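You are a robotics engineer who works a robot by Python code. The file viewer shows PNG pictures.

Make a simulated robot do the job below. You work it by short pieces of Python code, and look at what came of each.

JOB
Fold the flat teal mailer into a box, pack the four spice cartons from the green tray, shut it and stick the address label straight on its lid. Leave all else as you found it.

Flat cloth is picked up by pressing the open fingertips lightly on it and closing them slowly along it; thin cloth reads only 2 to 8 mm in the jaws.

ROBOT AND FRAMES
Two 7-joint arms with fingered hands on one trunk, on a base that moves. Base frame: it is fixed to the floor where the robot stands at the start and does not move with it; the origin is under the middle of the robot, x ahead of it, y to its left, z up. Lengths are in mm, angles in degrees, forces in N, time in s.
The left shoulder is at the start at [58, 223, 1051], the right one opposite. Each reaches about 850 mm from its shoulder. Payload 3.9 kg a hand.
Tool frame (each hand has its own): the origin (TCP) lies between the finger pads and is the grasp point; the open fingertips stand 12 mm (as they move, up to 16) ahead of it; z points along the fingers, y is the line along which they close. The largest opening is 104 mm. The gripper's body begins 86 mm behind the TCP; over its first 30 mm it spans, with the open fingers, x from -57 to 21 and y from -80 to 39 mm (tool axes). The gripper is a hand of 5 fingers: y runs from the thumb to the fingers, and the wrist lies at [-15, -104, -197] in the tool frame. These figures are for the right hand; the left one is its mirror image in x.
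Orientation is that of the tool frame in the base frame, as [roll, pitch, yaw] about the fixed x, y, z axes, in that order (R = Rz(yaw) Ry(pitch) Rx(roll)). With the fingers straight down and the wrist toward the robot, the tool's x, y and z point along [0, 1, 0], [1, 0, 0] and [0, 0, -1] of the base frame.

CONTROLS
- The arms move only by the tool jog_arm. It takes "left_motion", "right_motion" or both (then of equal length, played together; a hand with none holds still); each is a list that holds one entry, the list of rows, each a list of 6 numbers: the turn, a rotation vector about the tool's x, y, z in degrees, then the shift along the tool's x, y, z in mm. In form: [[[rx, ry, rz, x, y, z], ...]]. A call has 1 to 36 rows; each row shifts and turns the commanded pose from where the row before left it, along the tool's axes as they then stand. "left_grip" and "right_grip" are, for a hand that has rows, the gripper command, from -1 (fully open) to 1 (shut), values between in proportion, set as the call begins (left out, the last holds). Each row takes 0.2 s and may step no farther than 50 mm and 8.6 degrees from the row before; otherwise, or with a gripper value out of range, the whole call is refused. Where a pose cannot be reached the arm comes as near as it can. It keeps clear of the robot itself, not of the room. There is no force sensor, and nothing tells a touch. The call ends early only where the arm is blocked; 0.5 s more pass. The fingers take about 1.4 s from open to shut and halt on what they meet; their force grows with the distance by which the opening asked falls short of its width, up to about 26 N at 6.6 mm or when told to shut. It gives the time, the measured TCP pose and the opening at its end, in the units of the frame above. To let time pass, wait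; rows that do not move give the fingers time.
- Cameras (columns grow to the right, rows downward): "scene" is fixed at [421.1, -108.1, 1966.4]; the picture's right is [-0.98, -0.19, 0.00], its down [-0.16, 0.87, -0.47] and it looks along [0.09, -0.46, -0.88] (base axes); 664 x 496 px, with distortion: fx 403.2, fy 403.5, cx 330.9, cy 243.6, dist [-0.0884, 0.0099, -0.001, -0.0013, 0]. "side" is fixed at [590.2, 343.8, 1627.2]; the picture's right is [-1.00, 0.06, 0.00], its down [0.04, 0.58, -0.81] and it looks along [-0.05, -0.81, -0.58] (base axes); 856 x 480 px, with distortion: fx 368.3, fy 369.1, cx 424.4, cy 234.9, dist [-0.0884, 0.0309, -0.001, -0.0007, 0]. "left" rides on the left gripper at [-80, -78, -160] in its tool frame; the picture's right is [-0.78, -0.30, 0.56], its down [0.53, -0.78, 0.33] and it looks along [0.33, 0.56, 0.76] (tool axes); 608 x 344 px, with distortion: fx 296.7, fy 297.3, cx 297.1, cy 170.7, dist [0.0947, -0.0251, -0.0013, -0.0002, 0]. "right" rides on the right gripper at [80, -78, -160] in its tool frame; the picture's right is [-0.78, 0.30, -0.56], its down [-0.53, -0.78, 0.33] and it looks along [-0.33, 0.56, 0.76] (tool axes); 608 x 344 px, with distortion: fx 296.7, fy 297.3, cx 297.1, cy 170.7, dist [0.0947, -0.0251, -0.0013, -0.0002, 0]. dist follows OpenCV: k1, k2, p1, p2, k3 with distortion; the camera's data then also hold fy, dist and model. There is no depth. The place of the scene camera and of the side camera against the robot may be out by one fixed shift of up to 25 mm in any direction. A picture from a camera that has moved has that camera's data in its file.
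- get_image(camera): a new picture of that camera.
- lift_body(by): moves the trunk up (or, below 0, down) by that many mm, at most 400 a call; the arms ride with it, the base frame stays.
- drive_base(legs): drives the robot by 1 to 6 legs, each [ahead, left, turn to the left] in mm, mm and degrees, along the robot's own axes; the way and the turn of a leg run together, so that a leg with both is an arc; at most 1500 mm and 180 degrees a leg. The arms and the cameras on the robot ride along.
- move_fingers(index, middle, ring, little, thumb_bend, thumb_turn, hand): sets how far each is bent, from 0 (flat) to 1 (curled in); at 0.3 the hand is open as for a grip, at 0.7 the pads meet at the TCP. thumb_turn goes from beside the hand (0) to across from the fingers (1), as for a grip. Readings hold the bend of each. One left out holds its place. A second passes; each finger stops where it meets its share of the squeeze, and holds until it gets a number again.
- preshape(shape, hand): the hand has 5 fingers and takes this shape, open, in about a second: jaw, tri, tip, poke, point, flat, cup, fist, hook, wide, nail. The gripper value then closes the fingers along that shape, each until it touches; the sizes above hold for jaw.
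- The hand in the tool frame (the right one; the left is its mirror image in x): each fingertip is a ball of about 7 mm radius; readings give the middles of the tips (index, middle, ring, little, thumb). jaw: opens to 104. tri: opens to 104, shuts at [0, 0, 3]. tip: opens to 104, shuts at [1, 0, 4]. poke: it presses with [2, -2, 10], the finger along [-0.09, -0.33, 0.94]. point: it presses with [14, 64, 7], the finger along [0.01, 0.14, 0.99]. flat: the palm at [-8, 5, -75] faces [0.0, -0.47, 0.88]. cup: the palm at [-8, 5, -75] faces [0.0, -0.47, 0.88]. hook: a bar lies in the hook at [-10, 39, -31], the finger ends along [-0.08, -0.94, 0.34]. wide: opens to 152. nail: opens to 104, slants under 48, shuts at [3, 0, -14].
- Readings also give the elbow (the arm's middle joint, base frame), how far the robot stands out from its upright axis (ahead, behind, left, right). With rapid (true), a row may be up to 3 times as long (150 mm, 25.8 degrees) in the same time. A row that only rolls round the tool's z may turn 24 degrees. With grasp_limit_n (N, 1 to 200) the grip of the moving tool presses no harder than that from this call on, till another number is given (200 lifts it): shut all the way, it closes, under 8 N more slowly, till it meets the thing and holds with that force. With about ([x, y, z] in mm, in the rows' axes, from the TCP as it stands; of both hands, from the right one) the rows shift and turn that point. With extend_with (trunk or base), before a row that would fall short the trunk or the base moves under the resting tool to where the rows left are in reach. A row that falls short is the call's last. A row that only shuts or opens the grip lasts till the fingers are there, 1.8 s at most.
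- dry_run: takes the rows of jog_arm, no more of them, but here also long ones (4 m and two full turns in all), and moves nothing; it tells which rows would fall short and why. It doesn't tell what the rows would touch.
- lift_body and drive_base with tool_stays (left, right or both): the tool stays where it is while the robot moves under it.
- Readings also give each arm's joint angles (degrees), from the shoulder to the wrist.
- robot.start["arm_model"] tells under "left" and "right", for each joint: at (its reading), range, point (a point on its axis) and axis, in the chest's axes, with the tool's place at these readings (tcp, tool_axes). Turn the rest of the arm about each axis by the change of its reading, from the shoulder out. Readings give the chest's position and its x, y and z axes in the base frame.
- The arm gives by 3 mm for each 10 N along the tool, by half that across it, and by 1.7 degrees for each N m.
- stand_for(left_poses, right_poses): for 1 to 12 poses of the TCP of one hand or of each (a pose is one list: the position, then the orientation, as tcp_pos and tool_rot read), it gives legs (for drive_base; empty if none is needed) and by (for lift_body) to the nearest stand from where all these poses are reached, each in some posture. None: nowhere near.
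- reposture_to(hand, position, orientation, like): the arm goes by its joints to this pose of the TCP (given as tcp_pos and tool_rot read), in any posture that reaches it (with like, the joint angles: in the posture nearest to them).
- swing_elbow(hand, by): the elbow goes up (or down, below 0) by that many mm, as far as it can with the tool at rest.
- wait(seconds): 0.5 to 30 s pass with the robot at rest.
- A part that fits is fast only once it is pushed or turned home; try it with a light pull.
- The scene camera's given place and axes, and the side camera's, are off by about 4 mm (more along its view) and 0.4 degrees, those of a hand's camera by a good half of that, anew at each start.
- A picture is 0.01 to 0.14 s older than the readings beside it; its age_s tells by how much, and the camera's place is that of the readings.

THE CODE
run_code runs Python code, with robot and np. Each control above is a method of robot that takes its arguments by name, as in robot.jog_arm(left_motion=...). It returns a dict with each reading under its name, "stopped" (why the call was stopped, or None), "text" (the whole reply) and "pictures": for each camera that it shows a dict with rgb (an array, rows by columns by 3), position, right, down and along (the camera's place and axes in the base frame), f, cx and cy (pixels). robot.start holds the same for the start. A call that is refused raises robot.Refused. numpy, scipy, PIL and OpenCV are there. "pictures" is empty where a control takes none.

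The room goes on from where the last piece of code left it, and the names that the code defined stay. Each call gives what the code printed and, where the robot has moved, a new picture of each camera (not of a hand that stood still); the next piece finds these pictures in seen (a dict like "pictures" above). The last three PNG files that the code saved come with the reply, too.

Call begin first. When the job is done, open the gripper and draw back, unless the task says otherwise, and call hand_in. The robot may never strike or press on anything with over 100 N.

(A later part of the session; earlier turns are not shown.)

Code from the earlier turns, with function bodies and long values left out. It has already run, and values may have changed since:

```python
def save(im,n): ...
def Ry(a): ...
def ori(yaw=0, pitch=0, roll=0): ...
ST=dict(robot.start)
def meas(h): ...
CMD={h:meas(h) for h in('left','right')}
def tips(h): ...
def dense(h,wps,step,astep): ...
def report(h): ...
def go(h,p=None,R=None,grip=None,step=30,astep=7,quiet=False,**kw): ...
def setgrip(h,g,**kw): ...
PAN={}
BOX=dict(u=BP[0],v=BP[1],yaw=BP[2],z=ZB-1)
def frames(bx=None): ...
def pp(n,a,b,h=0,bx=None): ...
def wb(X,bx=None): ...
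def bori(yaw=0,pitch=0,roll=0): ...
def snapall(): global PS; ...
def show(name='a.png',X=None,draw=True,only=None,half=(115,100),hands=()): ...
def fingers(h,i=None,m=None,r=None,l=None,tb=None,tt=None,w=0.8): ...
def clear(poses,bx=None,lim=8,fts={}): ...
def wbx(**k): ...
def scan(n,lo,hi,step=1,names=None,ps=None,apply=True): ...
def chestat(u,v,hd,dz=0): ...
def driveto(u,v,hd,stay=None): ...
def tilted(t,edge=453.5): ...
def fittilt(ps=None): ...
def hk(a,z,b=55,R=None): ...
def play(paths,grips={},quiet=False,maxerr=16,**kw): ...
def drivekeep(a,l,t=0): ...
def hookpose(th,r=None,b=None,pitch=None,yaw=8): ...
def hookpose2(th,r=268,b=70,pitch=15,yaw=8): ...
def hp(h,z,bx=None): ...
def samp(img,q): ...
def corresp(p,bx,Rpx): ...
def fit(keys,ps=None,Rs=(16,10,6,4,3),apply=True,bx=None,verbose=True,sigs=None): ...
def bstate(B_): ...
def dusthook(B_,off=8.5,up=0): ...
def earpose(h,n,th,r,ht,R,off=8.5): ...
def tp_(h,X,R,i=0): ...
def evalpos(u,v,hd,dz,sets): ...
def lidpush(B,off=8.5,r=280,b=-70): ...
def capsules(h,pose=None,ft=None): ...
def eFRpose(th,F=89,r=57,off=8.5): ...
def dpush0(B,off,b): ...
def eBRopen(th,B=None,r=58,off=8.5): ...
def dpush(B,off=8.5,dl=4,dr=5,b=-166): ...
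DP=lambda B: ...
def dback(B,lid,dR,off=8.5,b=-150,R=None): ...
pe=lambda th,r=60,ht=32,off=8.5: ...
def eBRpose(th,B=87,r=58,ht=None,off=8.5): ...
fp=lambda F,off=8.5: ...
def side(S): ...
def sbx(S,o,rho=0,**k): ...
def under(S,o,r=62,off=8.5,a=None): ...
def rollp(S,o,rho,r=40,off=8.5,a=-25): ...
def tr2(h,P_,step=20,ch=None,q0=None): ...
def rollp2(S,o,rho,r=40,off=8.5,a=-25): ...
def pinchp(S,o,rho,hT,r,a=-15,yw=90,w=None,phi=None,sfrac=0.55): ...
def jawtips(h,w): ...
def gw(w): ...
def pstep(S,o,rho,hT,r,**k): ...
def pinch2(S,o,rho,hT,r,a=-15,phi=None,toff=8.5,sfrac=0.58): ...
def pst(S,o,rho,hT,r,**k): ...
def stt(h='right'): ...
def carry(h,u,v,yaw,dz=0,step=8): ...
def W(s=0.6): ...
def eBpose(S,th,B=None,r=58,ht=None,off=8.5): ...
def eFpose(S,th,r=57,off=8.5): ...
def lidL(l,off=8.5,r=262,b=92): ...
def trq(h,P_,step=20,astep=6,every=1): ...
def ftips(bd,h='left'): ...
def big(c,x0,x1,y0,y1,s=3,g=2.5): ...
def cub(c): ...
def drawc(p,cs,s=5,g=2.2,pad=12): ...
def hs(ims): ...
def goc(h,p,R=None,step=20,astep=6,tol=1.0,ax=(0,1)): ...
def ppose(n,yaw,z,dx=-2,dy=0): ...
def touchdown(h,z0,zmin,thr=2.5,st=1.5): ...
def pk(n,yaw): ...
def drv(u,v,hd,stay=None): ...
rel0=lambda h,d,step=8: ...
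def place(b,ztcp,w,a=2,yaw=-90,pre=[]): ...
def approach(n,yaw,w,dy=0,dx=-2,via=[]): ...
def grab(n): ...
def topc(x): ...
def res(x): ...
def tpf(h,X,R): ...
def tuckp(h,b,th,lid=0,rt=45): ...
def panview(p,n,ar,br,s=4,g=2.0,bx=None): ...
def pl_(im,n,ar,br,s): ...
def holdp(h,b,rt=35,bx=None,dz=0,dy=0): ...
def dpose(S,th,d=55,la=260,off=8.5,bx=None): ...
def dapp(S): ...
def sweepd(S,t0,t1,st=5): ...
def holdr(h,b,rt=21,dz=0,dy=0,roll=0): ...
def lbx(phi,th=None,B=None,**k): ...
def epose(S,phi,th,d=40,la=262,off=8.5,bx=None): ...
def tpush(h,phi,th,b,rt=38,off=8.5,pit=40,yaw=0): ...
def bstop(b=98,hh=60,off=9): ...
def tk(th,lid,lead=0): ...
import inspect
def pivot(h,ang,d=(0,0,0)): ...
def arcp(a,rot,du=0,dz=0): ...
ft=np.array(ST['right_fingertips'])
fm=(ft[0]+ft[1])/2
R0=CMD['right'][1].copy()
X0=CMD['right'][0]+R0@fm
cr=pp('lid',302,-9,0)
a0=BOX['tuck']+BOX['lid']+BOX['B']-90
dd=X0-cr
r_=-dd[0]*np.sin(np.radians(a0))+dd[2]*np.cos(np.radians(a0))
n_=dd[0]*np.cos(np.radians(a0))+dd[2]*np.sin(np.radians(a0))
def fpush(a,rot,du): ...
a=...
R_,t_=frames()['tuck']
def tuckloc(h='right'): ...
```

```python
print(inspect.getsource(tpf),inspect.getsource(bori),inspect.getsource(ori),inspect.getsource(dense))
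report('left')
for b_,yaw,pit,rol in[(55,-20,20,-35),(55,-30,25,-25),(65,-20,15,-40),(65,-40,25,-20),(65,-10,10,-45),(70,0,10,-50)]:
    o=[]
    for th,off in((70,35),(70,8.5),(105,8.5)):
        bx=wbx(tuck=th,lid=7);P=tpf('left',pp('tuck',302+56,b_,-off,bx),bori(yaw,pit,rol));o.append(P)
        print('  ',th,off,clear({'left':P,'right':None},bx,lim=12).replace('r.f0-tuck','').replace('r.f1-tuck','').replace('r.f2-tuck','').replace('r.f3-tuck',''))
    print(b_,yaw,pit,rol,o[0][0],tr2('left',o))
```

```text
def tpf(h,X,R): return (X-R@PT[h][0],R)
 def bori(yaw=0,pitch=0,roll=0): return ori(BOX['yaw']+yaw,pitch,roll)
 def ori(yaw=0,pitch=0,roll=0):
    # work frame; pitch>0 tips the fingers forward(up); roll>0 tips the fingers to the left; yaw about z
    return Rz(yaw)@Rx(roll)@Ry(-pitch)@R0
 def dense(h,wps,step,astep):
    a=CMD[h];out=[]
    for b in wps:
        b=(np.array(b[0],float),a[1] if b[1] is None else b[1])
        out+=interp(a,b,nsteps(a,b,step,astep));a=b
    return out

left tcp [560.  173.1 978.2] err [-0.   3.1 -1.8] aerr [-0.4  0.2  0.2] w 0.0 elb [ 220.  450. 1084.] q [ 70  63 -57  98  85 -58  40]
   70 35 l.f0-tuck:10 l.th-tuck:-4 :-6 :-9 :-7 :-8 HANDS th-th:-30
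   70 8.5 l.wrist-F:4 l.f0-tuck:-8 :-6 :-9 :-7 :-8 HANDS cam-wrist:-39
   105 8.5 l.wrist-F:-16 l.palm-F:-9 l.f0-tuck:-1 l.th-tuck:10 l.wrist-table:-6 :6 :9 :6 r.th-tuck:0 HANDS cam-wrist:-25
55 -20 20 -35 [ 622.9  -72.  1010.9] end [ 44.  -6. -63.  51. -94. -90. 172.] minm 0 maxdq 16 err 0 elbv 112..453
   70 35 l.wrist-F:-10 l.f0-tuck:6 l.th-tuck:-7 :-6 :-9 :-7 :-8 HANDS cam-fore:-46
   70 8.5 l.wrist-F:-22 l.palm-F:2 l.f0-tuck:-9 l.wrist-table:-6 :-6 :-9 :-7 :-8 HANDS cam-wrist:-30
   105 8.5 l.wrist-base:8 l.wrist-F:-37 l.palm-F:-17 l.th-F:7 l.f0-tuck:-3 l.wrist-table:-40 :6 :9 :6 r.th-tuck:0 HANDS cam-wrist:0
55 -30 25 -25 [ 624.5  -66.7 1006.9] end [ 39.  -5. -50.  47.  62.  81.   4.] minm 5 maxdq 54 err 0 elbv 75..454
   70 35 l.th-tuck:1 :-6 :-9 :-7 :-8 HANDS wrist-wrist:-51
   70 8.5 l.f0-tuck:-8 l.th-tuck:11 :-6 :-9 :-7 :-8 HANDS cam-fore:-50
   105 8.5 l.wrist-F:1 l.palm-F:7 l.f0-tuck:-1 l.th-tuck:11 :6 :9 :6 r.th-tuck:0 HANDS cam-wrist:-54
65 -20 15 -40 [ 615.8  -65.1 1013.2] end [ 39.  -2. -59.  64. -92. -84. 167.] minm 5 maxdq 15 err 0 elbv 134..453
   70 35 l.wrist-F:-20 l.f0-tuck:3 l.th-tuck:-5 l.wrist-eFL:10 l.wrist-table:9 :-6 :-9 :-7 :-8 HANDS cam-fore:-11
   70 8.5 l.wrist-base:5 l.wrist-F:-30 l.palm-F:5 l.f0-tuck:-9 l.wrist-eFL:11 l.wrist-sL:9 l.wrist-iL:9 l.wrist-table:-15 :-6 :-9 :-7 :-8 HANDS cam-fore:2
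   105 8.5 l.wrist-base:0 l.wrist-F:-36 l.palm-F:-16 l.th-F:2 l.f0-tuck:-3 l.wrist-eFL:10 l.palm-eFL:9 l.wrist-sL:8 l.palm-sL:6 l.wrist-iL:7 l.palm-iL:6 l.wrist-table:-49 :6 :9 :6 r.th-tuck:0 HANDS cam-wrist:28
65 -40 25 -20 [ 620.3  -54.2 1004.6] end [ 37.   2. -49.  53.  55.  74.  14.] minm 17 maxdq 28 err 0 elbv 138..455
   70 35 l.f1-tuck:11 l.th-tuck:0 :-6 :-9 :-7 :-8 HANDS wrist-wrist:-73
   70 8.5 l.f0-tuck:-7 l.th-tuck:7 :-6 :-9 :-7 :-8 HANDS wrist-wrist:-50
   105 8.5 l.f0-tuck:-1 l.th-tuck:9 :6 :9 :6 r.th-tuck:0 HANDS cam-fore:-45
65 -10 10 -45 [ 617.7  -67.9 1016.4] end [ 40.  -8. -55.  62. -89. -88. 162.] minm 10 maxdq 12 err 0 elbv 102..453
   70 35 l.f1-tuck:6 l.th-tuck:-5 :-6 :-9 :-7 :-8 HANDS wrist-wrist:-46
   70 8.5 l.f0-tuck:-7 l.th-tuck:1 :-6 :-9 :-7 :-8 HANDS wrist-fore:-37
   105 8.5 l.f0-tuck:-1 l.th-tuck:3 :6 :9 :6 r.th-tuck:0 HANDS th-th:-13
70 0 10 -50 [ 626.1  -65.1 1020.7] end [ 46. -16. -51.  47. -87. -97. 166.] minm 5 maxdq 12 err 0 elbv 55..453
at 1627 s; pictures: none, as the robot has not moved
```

```python
RH0=R0.copy()
R0=np.array([[0,1,0],[1,0,0],[0,0,-1]],float)
print(np.abs(ori(-5,-2,-30)-CMD['left'][1]).max())
import types,dis
used={}
def gl(code):
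    s={i.argval for i in dis.get_instructions(code) if i.opname=='LOAD_GLOBAL'}
    for c in code.co_consts:
        if isinstance(c,types.CodeType): s|=gl(c)
    return s
G=globals()
for n,f in list(G.items()):
    if isinstance(f,types.FunctionType) and f.__globals__ is G:
        for g in gl(f.__code__):
            if g in G and not callable(G[g]) and not isinstance(G[g],types.ModuleType): used.setdefault(g,[]).append(n)
print({k:v[:3] for k,v in used.items()})
for b_,yaw,pit,rol in[(55,-20,20,-35),(55,-30,25,-25),(65,-20,15,-40),(65,-40,25,-20),(65,-10,10,-45),(70,0,10,-50)]:
    o=[]
    for th,off in((70,35),(70,8.5),(105,8.5)):
        bx=wbx(tuck=th,lid=7);P=tpf('left',pp('tuck',302+56,b_,-off,bx),bori(yaw,pit,rol));o.append(P)
        print('  ',th,off,' '.join(s for s in clear({'left':P,'right':None},bx,lim=12).split() if not s.startswith('r.f')))
    print(b_,yaw,pit,rol,o[0][0],tr2('left',o))
```

```text
2.220446049250313e-16
{'WB': ['w2b', 'b2w', 'meas'], 'R0': ['ori', 'arcp', 'fpush'], 'ST': ['upd', 'meas', 'tips'], 'CMD': ['sync', 'dense', 'report'], 'robot': ['dry', 'pic', 'pointer'], 'AM': ['fk'], 'CAMS': ['allback', 'fixp', 'snapall'], 'CAL': ['allback'], 'p2': ['res'], 'obs': ['res'], 'XC': ['fixp'], 'ALL': ['symres'], 'T': ['symres'], 'PAN': ['addp', 'frames', 'overlay'], 'BOX': ['frames', 'bw', 'wb'], 'ZB': ['bw', 'wb'], 'PS': ['look', 'hv', 'fit'], 'HB': ['hp', 'drag'], 'TH': ['drive', 'basepose'], 'RNG': ['ik', 'postures', 'trace'], 'FE': ['edgescore'], 'HK': ['hookpose', 'hk', 'hookpose2'], 'Rh': ['hk'], 'EP': ['corresp'], 'HI': ['dusthook'], 'RF': ['fp'], 'THT': ['pinch2'], 'ED': ['drawc'], 'CT': ['ppose', 'approach'], 'Rm': ['topc'], 'pm': ['topc'], 'PT': ['tpf'], 'TB': ['tk'], 'loc': ['tk'], 'Rloc': ['tk'], 'c0': ['arcp'], 'rr': ['arcp'], 'cr':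 ['arcp', 'fpush'], 'fm': ['fpush'], 'X0': ['fpush'], 'n_': ['fpush'], 'r_': ['fpush']}
   70 35 HANDS f0-f0:31
   70 8.5 l.f0-tuck:0 HANDS f0-f0:30
   105 8.5 l.f0-tuck:0 r.th-tuck:0 HANDS f0-f0:46
55 -20 20 -35 [ 558.1  -11.6 1032.8] end [ 57.  44. -52. 113.  42. -51.  69.] minm 30 maxdq 4 err 0 elbv 378..447
   70 35 HANDS f0-f0:31
   70 8.5 l.f0-tuck:0 HANDS f0-f0:30
   105 8.5 l.f0-tuck:0 r.th-tuck:0 HANDS f0-f0:46
55 -30 25 -25 [ 564.9   -1.  1028.4] end [ 58.  46. -53. 111.  46. -46.  53.] minm 32 maxdq 4 err 0 elbv 384..446
   70 35 HANDS f0-f0:40
   70 8.5 l.f0-tuck:0 HANDS f0-f0:39
   105 8.5 l.f0-tuck:0 r.th-tuck:0 HANDS f0-f0:54
65 -20 15 -40 [ 556.6   -0.  1037. ] end [ 59.  47. -52. 110.  56. -47.  63.] minm 33 maxdq 3 err 0 elbv 389..446
   70 35 HANDS f0-f0:40
   70 8.5 l.f0-tuck:0 HANDS f0-f0:39
   105 8.5 l.f0-tuck:0 r.th-tuck:0 HANDS f0-f0:54
65 -40 25 -20 [ 571.9   19.2 1028.6] end [ 58.  47. -51. 105.  65. -43.  27.] minm 38 maxdq 2 err 0 elbv 389..445
   70 35 HANDS f0-f0:40
   70 8.5 l.f0-tuck:0 HANDS f0-f0:39
   105 8.5 l.f0-tuck:0 r.th-tuck:0 HANDS f0-f0:54
65 -10 10 -45 [ 553.2   -8.3 1040.9] end [ 57.  45. -50. 113.  49. -52.  76.] minm 31 maxdq 4 err 0 elbv 383..447
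   70 35 HANDS f0-f0:45
   70 8.5 l.f0-tuck:0 HANDS f0-f0:44
   105 8.5 l.f0-tuck:0 r.th-tuck:0 HANDS th-palm:52
70 0 10 -50 [ 552.2  -15.6 1040.7] end [ 46.  37. -40. 118.  33. -60.  86.] minm 26 maxdq 6 err 0 elbv 351..448
at 1627 s; pictures: none, as the robot has not moved
```

```python
rel0('right',[8,0,1],step=3)
def lpush(th,lid=None,off=8.5,b=55,rt=56,B=None):
    bx=wbx(tuck=th,lid=BOX['lid'] if lid is None else lid,B=BOX['B'] if B is None else B);return tpf('left',pp('tuck',302+rt,b,-off,bx),bori(-30,25,-25))
P1=lpush(72,6,40);wp=[(np.array([560,130,1050.]),bori(-20,15,-28)),P1]
for Q in dense('left',wp,30,6): print(Q[0].round(0),' '.join(s for s in clear({'left':Q,'right':None},lim=15).split() if not s.startswith('r.')))
print(tr2('left',wp))
play({'left':dense('left',wp,25,5)})
snapall()
b=fit(['u','v','yaw','B','lid','tuck'],Rs=(12,8,6,4,3),apply=True)
scan('tuck',40,120,1,apply=False);print(tuckloc(),tuckloc('left')[0])
show('a.png',X=pp('lid',260,0),half=(130,110))
```

```text
right tcp [ 639.9  -93.1 1013.1] err [-0.2  0.1  1.9] aerr [-0.2 -0.3 -0.2] w 41.4 elb [ 282. -396. 1013.] q [ 69  22 -90  89 -56 -64  97]
[ 560.  157. 1003.] HANDS f0-f0:197
[ 560.  143. 1027.] HANDS f0-f0:180
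[ 560.  130. 1050.] HANDS f0-f0:166
[ 562.  104. 1047.] HANDS f0-f0:139
[ 563.   78. 1043.] HANDS f0-f0:112
[ 565.   51. 1040.] HANDS f0-f0:85
[ 566.   25. 1036.] HANDS f0-f0:58
[ 568.   -1. 1033.] HANDS f0-f0:31
end [ 69.  45. -55. 109.  54. -50.  52.] minm 34 maxdq 3 err 0 elbv 383..451
left tcp [ 567.2   -1.3 1030.8] err [-0.8 -0.4 -1.8] aerr [-0.2 -0.3 -0.1] w 0.0 elb [ 280.  386. 1055.] q [ 70  47 -58 109  55 -47  54]
fit u=593.1(1.1) v=-84.0(0.7) yaw=1.7(0.4) B=89.6(1.5) lid=7.0(2.2) tuck=63.4(1.5) n 441 med 0.77
scan tuck [(68.0, 16.4), (63.0, 15.1), (104.0, 10.0)]
[[8.8, -0.6, -9.0], [11.5, -19.8, -5.3], [14.9, -37.6, -7.8], [36.4, -46.4, 0.5], [4.1, -26.7, 40.8]] [50.0, 54.5, -37.7]
at 1631 s; pictures: scene, right, left, side, a.png
```

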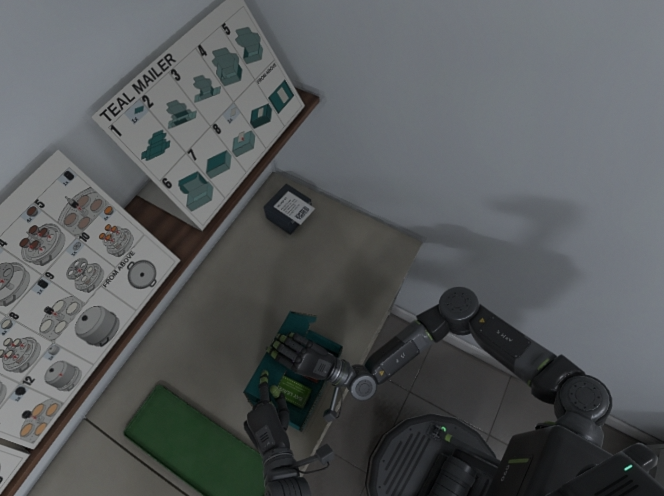

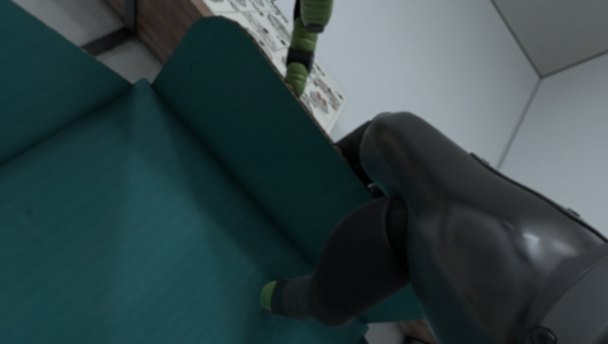

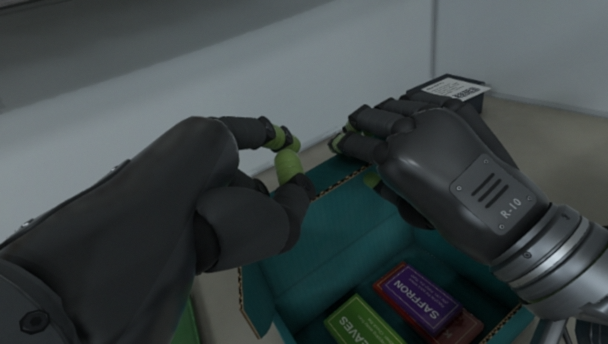

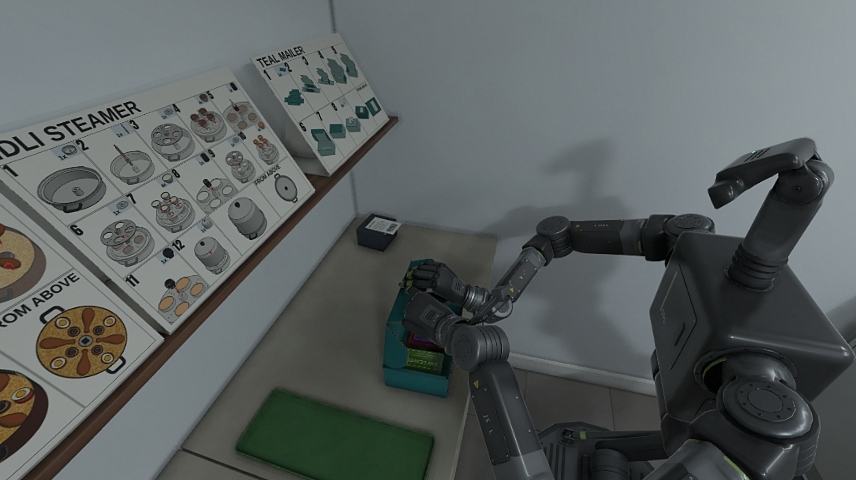

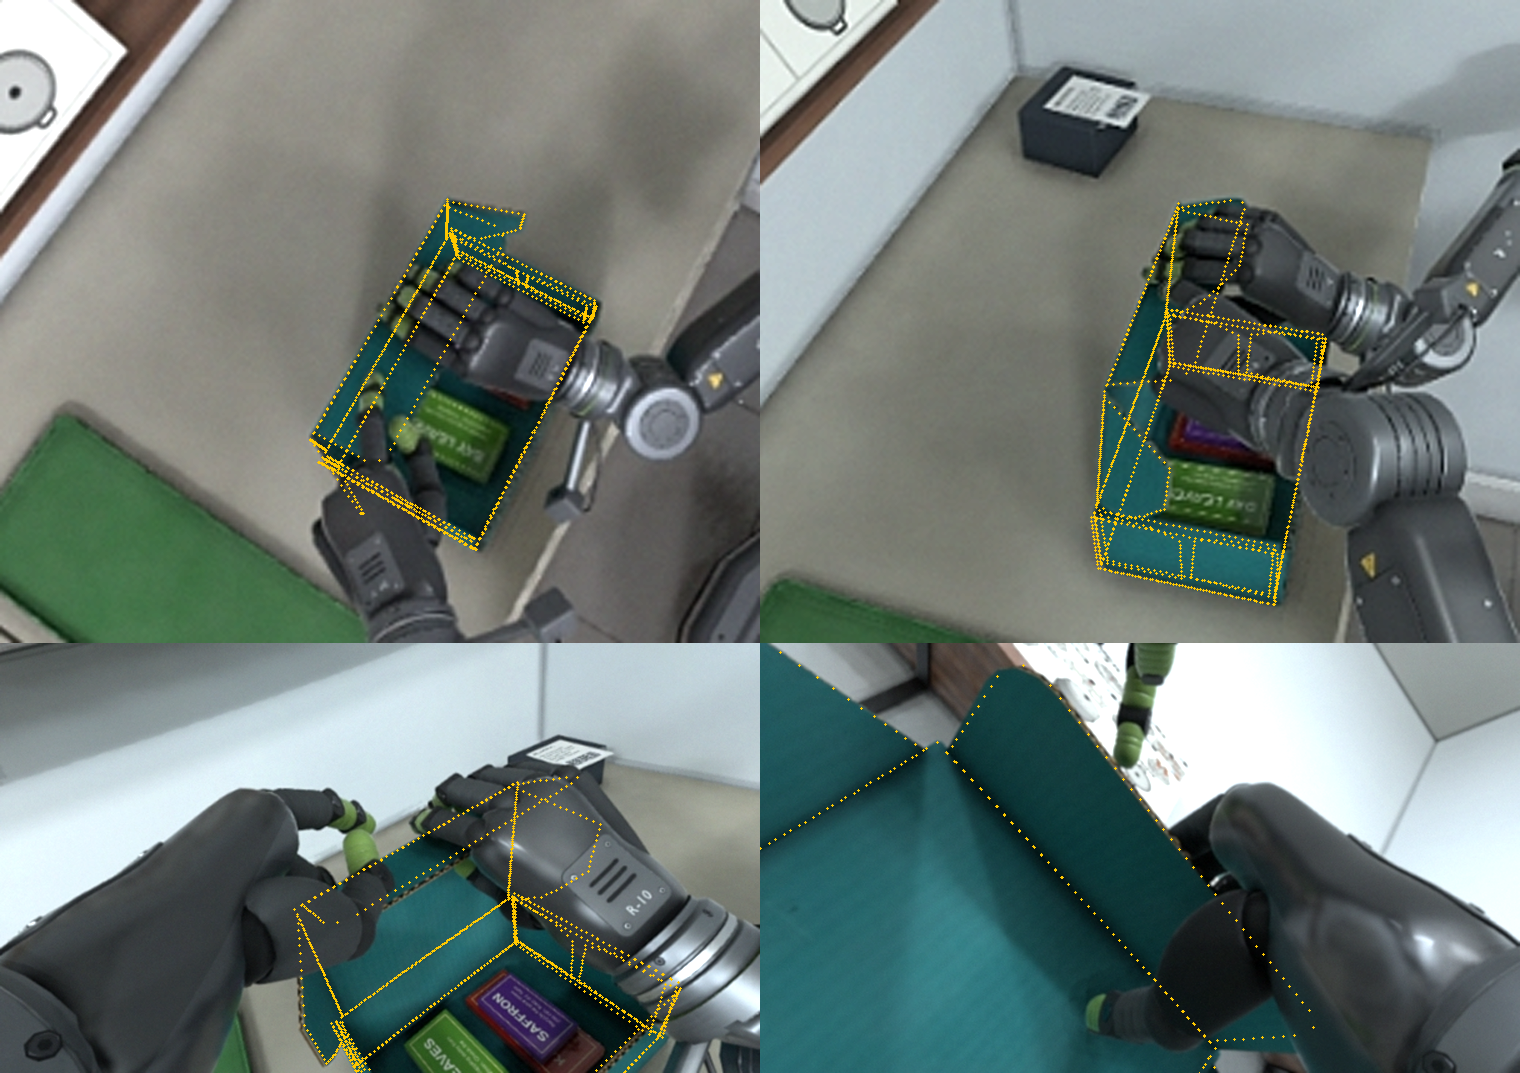

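```python
BOX.update(u=592,v=-84.8,yaw=1.8,B=87.8,lid=8.7,tuck=66)
for th in (62,68,73,78,83,88):
    P=lpush(th,rt=57);go('left',*P,step=6,quiet=True);print(th,(meas('left')[0]-P[0]).round(1))
snapall()
BOX['tuck']=85
b=fit(['u','v','yaw','B','lid','tuck'],Rs=(12,8,6,4,3),apply=True)
scan('tuck',40,120,1,apply=False);print(tuckloc(),tuckloc('left')[0])
show('a.png',X=pp('lid',260,0),half=(130,110))
```

```text
62 [ 0.1  0.2 -0.2]
68 [ 0.9 -0.7 -0.2]
73 [0.6 1.1 2.1]
78 [0.1 0.8 1.6]
83 [0.8 0.3 0.9]
88 [-0.1  0.7  1.7]
fit u=589.4(1.1) v=-84.4(0.7) yaw=2.2(0.4) B=86.9(1.5) lid=12.6(2.1) tuck=73.8(2.1) n 447 med 0.84
scan tuck [(78.0, 13.5), (105.0, 9.3), (64.0, 6.9)]
[[-1.4, -1.3, -12.5], [2.2, -20.4, -9.4], [5.1, -38.2, -12.7], [30.0, -45.1, -10.4], [5.7, -27.2, 37.1]] [48.1, 55.9, -3.3]
at 1639 s; pictures: scene, left, side, a.png
```

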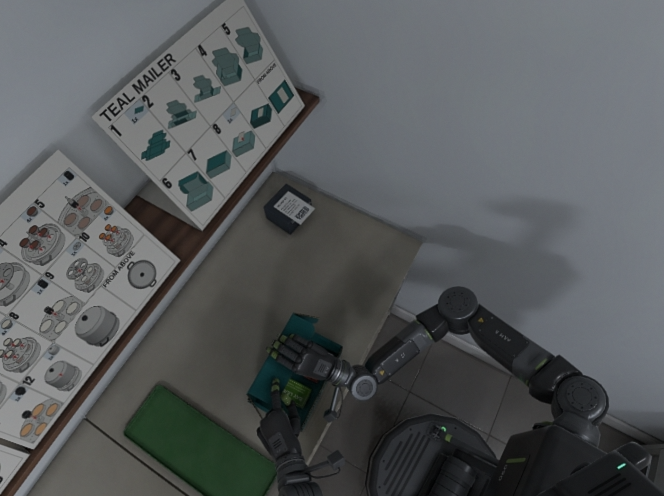

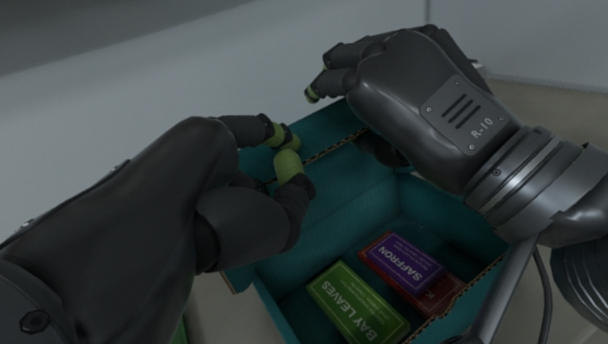

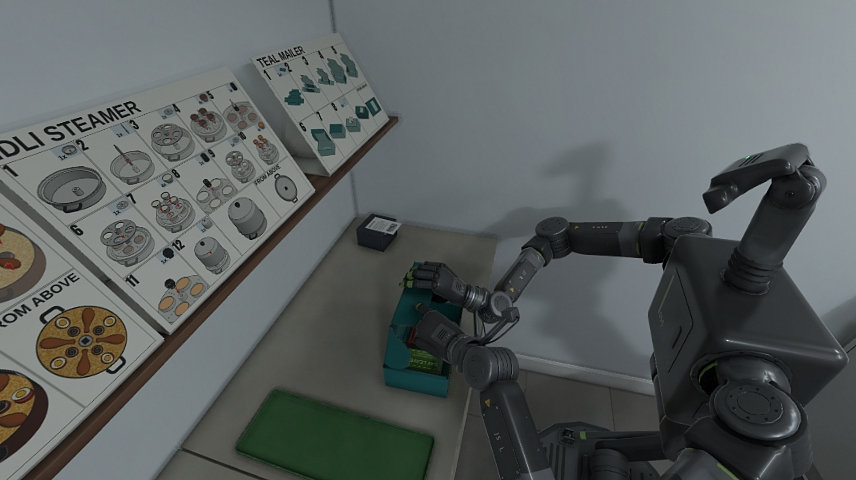

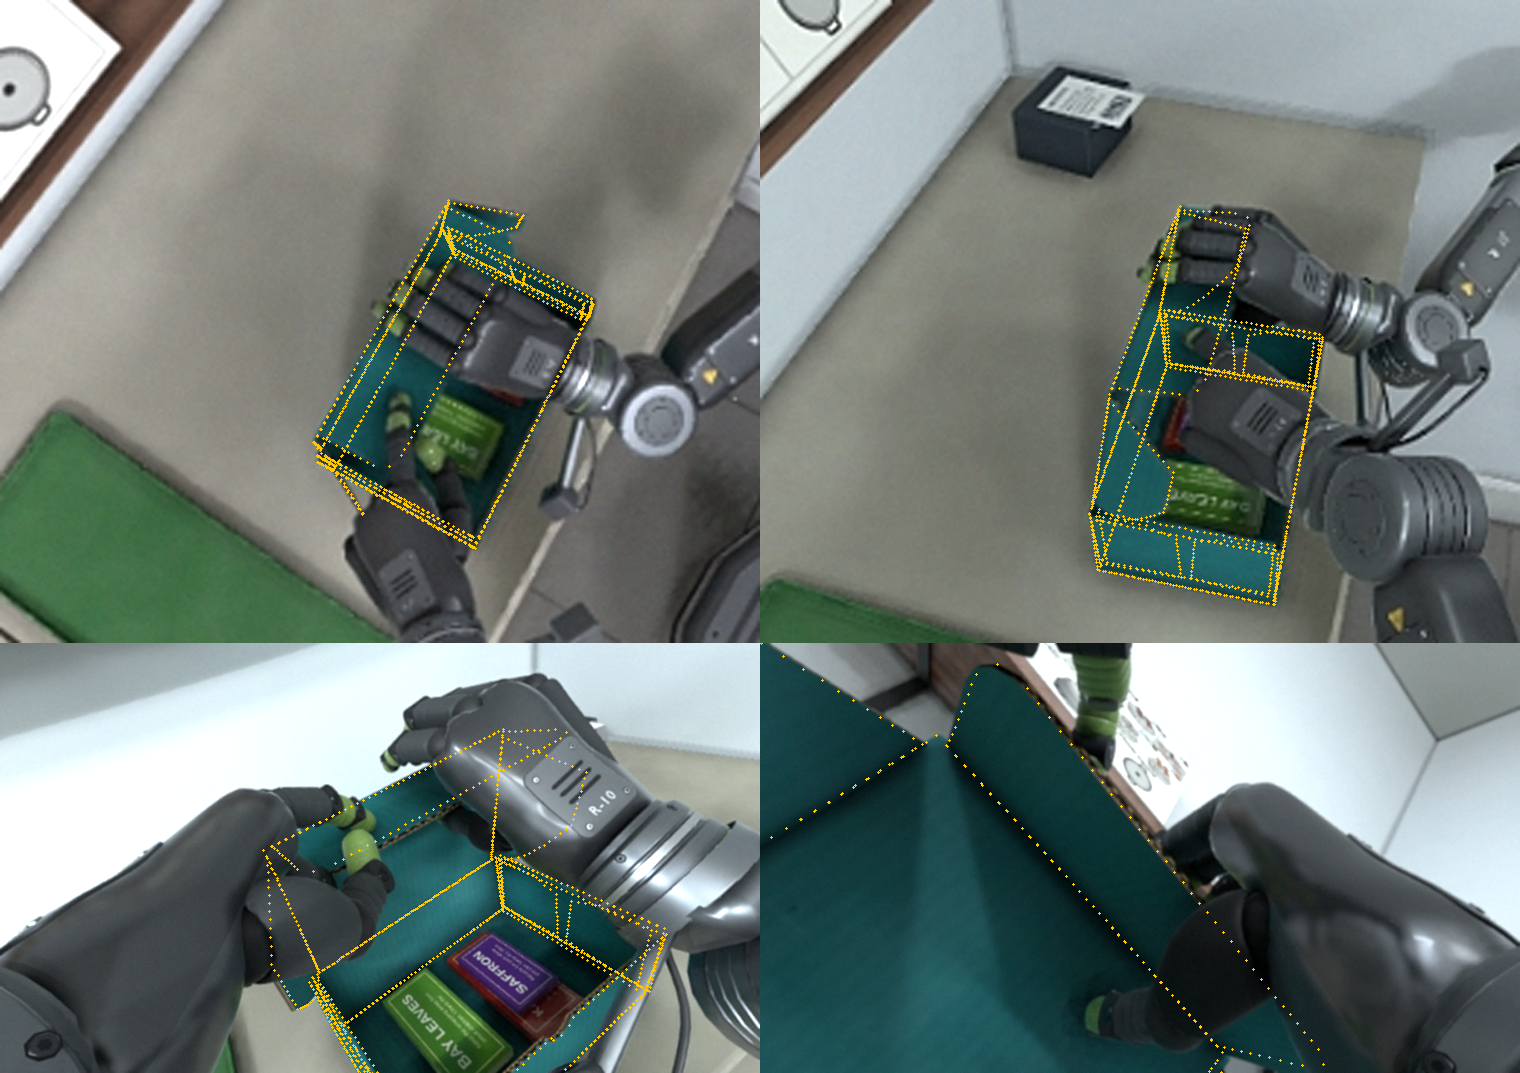

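```python
BOX.update(tuck=79,u=590.5,B=87.5,lid=12.3)
print(tips('right')[4],wb(tips('right')[4]), (tips('right')[4]-frames()['lid'][1])@frames()['lid'][0])
def cl(poses,bx=None,lim=12,fts={}): return clear(poses,bx,lim,fts)
ftR=jawtips('right',104)
for dzz,rot in[(0,0),(-10,0),(-15,-5),(-20,-8),(-25,-10)]:
    p,R=CMD['right'];X=p+R@ftR[4];R2=Ry(-rot)@R;X2=np.array([tips('right')[4][0],X[1],X[2]+dzz]);P=(X2-R2@ftR[4],R2)
    print(dzz,rot,P[0].round(0),X2.round(0),cl({'right':P,'left':lpush(105,rt=52)},wbx(tuck=105),20,{'right':ftR}))
```

```text
[ 635.9 -109.8  971.5] [ 44.4 -27.1 186.1] [268.  -27.1  15.5]
0 0 [ 645.  -93. 1011.] [ 636. -110.  954.] r.th-lid:5 r.th-tuck:-9 l.f0-tuck:0 HANDS th-cam:49
-10 0 [ 645.  -93. 1001.] [ 636. -110.  944.] r.th-lid:7 r.th-tuck:0 l.f0-tuck:0 HANDS f0-palm:44
-15 -5 [650. -93. 995.] [ 636. -110.  939.] r.th-lid:8 r.th-tuck:0 l.f0-tuck:0 HANDS f0-palm:42
-20 -8 [653. -93. 989.] [ 636. -110.  934.] r.th-lid:9 r.th-tuck:0 l.f0-tuck:0 HANDS f0-palm:40
-25 -10 [655. -93. 984.] [ 636. -110.  929.] r.th-lid:10 r.th-tuck:2 l.f0-tuck:0 HANDS f0-palm:38
at 1639 s; pictures: none, as the robot has not moved
```

```python
P=(CMD['right'][0]+[4,0,-20],CMD['right'][1])
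s=cl({'right':P,'left':lpush(105,rt=52)},wbx(tuck=105),25,{'right':ftR});print(s,tr2('right',[P]))
assert 'wrist-F:-' not in s and 'cam-F:-' not in s
setgrip('right',-1);W(0.8)
go('right',*P,step=6)
print(tips('right').round(0))
for th in (84,89,94,99):
    P=lpush(th,lid=11.5,rt=52);go('left',*P,step=6,quiet=True);print(th,(meas('left')[0]-P[0]).round(1))
snapall()
BOX['tuck']=94
b=fit(['u','v','yaw','B','lid','tuck'],Rs=(12,8,6,4,3),apply=True)
scan('tuck',40,120,1,apply=False);print(tuckloc(),tuckloc('left')[0])
show('a.png',X=pp('lid',260,0),half=(130,110))
```

```text
r.th-lid:10 r.th-tuck:10 l.f0-tuck:0 l.th-tuck:24 l.f3-dL:22 HANDS f0-palm:40 end [ 50.  17. -64.  88. -71. -47.  88.] minm 40 maxdq 19 err 0 elbv -375..-363
right tcp [645.  -91.8 991.5] err [0.8 1.4 0.3] aerr [-0.1 -0.2 -0. ] w 97.0 elb [ 284. -389.  998.] q [ 69  21 -90  87 -58 -64  98]
[[ 659.  -69. 1044.]
 [ 660.  -87. 1050.]
 [ 656. -103. 1056.]
 [ 637. -116. 1060.]
 [ 635. -108.  935.]]
84 [1.2 0.2 0.6]
89 [ 0.1 -0.1  0.7]
94 [-0.8  0.5 -0.8]
99 [ 1.3 -0.1  1.4]
fit u=589.1(1.8) v=-84.8(0.7) yaw=2.2(0.5) B=86.6(1.7) lid=14.2(2.3) tuck=88.9(1.7) n 391 med 0.88
scan tuck [(106.0, 13.8), (110.0, 10.5), (92.0, 9.3)]
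[[-23.6, 13.0, -32.9], [-25.3, -4.7, -39.3], [-22.1, -20.1, -45.3], [-3.3, -32.7, -53.5], [19.5, -24.8, 69.8]] [48.0, 55.2, -2.8]
at 1650 s; pictures: scene, right, left, side, a.png
```

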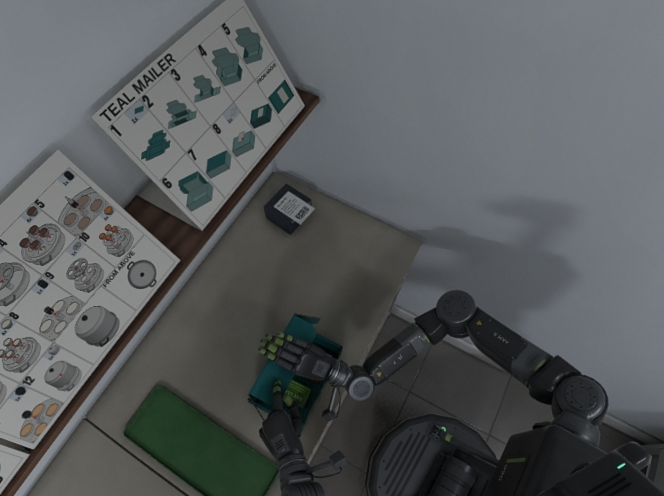

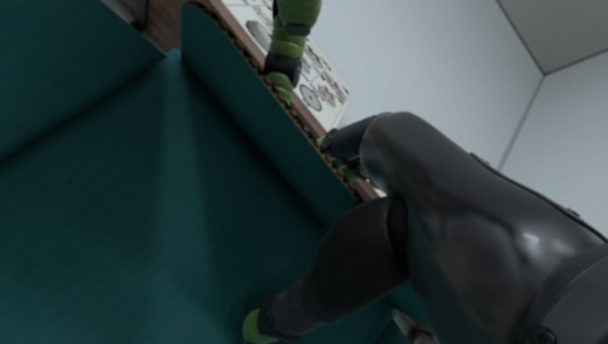

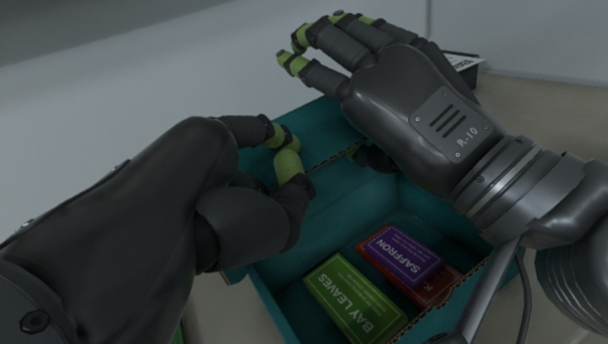

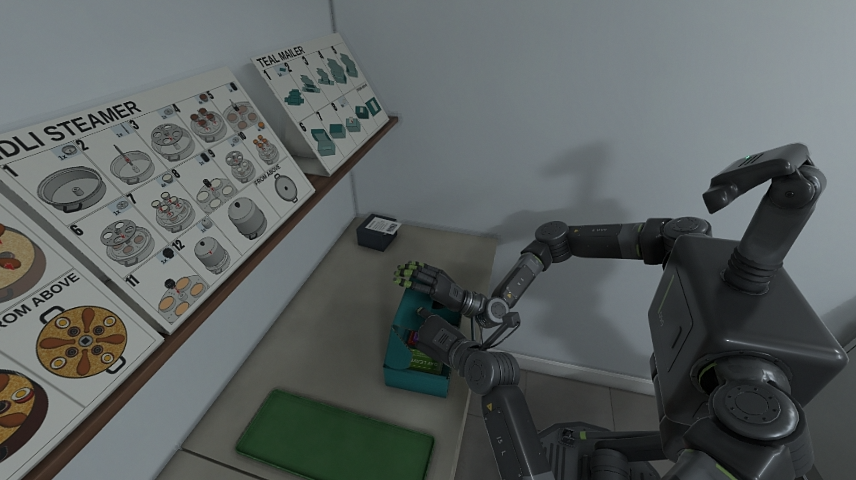

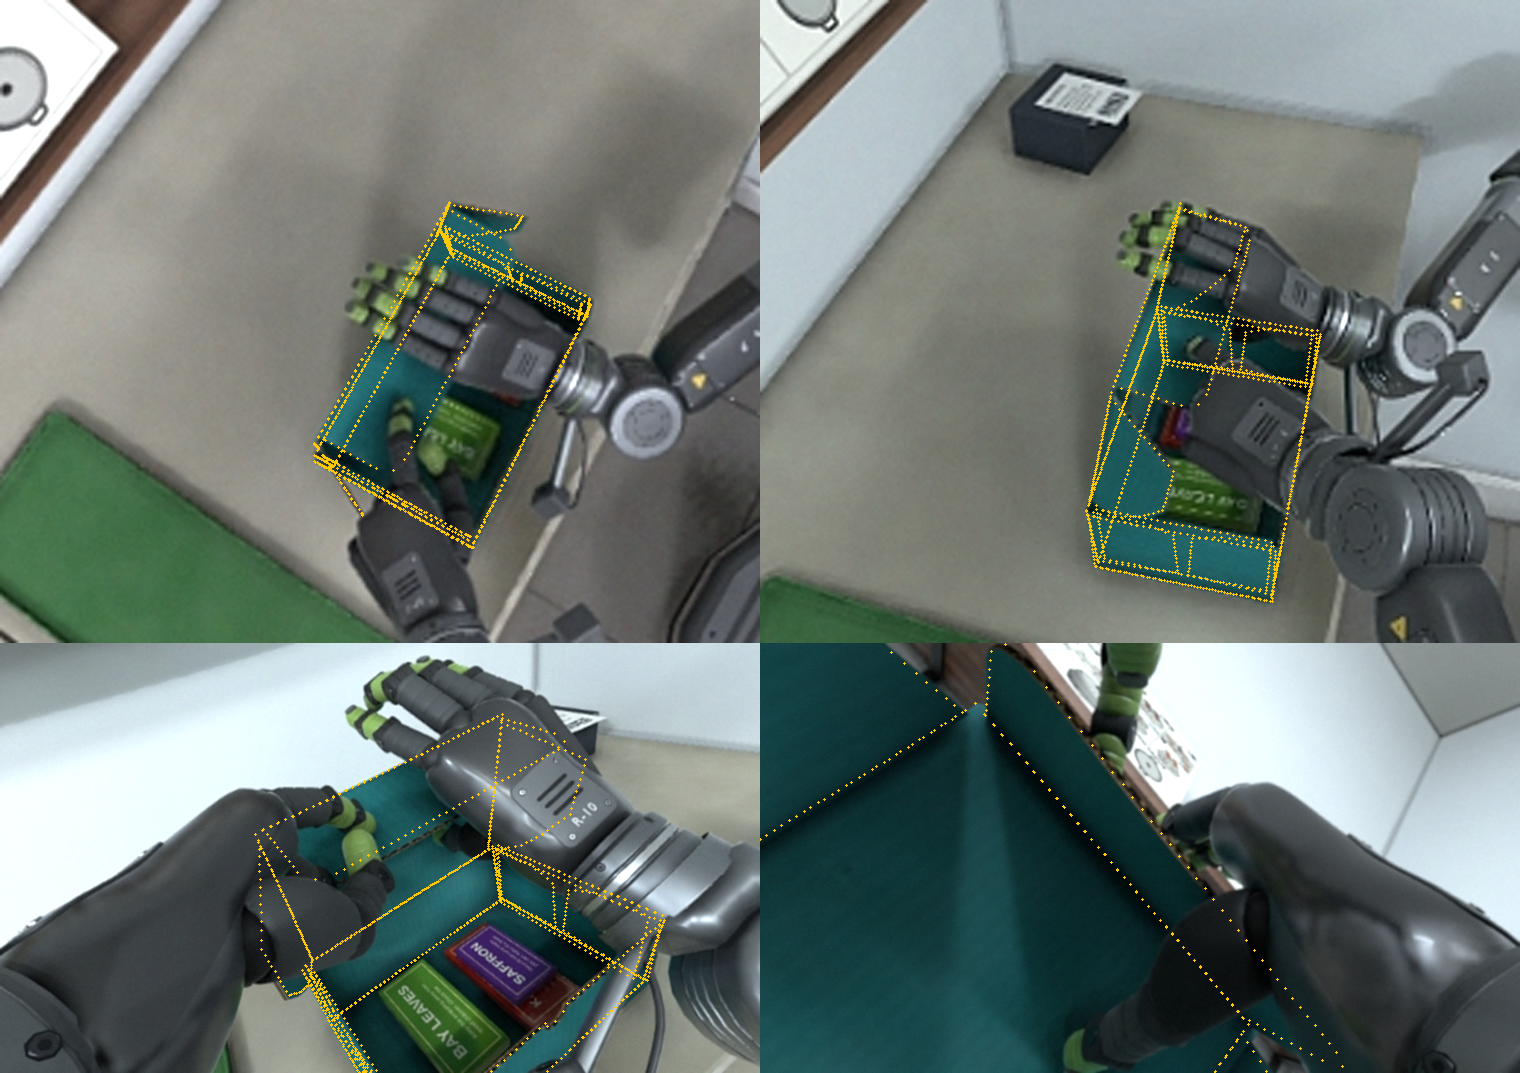

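```python
BOX.update(u=590.5,B=87.5,lid=12.8,yaw=2.0)
for th in (101,105):
    P=lpush(th,lid=12.5,rt=51);go('left',*P,step=6,quiet=True);print(th,(meas('left')[0]-P[0]).round(1))
snapall()
BOX['tuck']=100
b=fit(['u','v','yaw','B','lid','tuck'],Rs=(8,6,4,3),apply=False)
scan('tuck',80,120,1,apply=False);print(tuckloc('left')[0])
show('a.png',X=pp('lid',260,0),half=(130,110))
wp=[lpush(t,lid=12,rt=52) for t in (95,85,75,65,55)]+[lpush(55,lid=8,rt=58,off=30)]
play({'left':dense('left',wp,8,5)});W(0.5)
snapall();BOX['tuck']=68;BOX['lid']=8
b=fit(['u','v','yaw','B','lid','tuck'],Rs=(12,8,6,4,3),apply=True)
scan('tuck',40,120,1,apply=False)
show('b.png',X=pp('lid',260,0),half=(130,110))
```

```text
101 [ 0.3 -0.1  0.2]
105 [1.  0.2 1.6]
fit u=588.5(1.4) v=-84.9(0.7) yaw=2.0(0.5) B=86.5(1.5) lid=14.2(2.2) tuck=97.1(1.4) n 402 med 0.82
scan tuck [(109.0, 13.1), (97.0, 12.2), (87.0, 6.0)]
[48.5, 55.7, -7.2]
left tcp [ 568.6    0.5 1034. ] err [0.5 1.3 0.2] aerr [-0.1 -0.2 -0.2] w 0.0 elb [ 287.  384. 1049.] q [ 71  46 -56 109  56 -50  53]
fit u=592.1(1.3) v=-84.8(0.6) yaw=1.7(0.4) B=90.2(1.5) lid=1.0(2.1) tuck=73.8(1.6) n 451 med 0.75
scan tuck [(72.0, 17.7), (80.0, 14.4), (114.0, 11.7)]
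at 1660 s; pictures: scene, right, left, side, a.png, b.png
```

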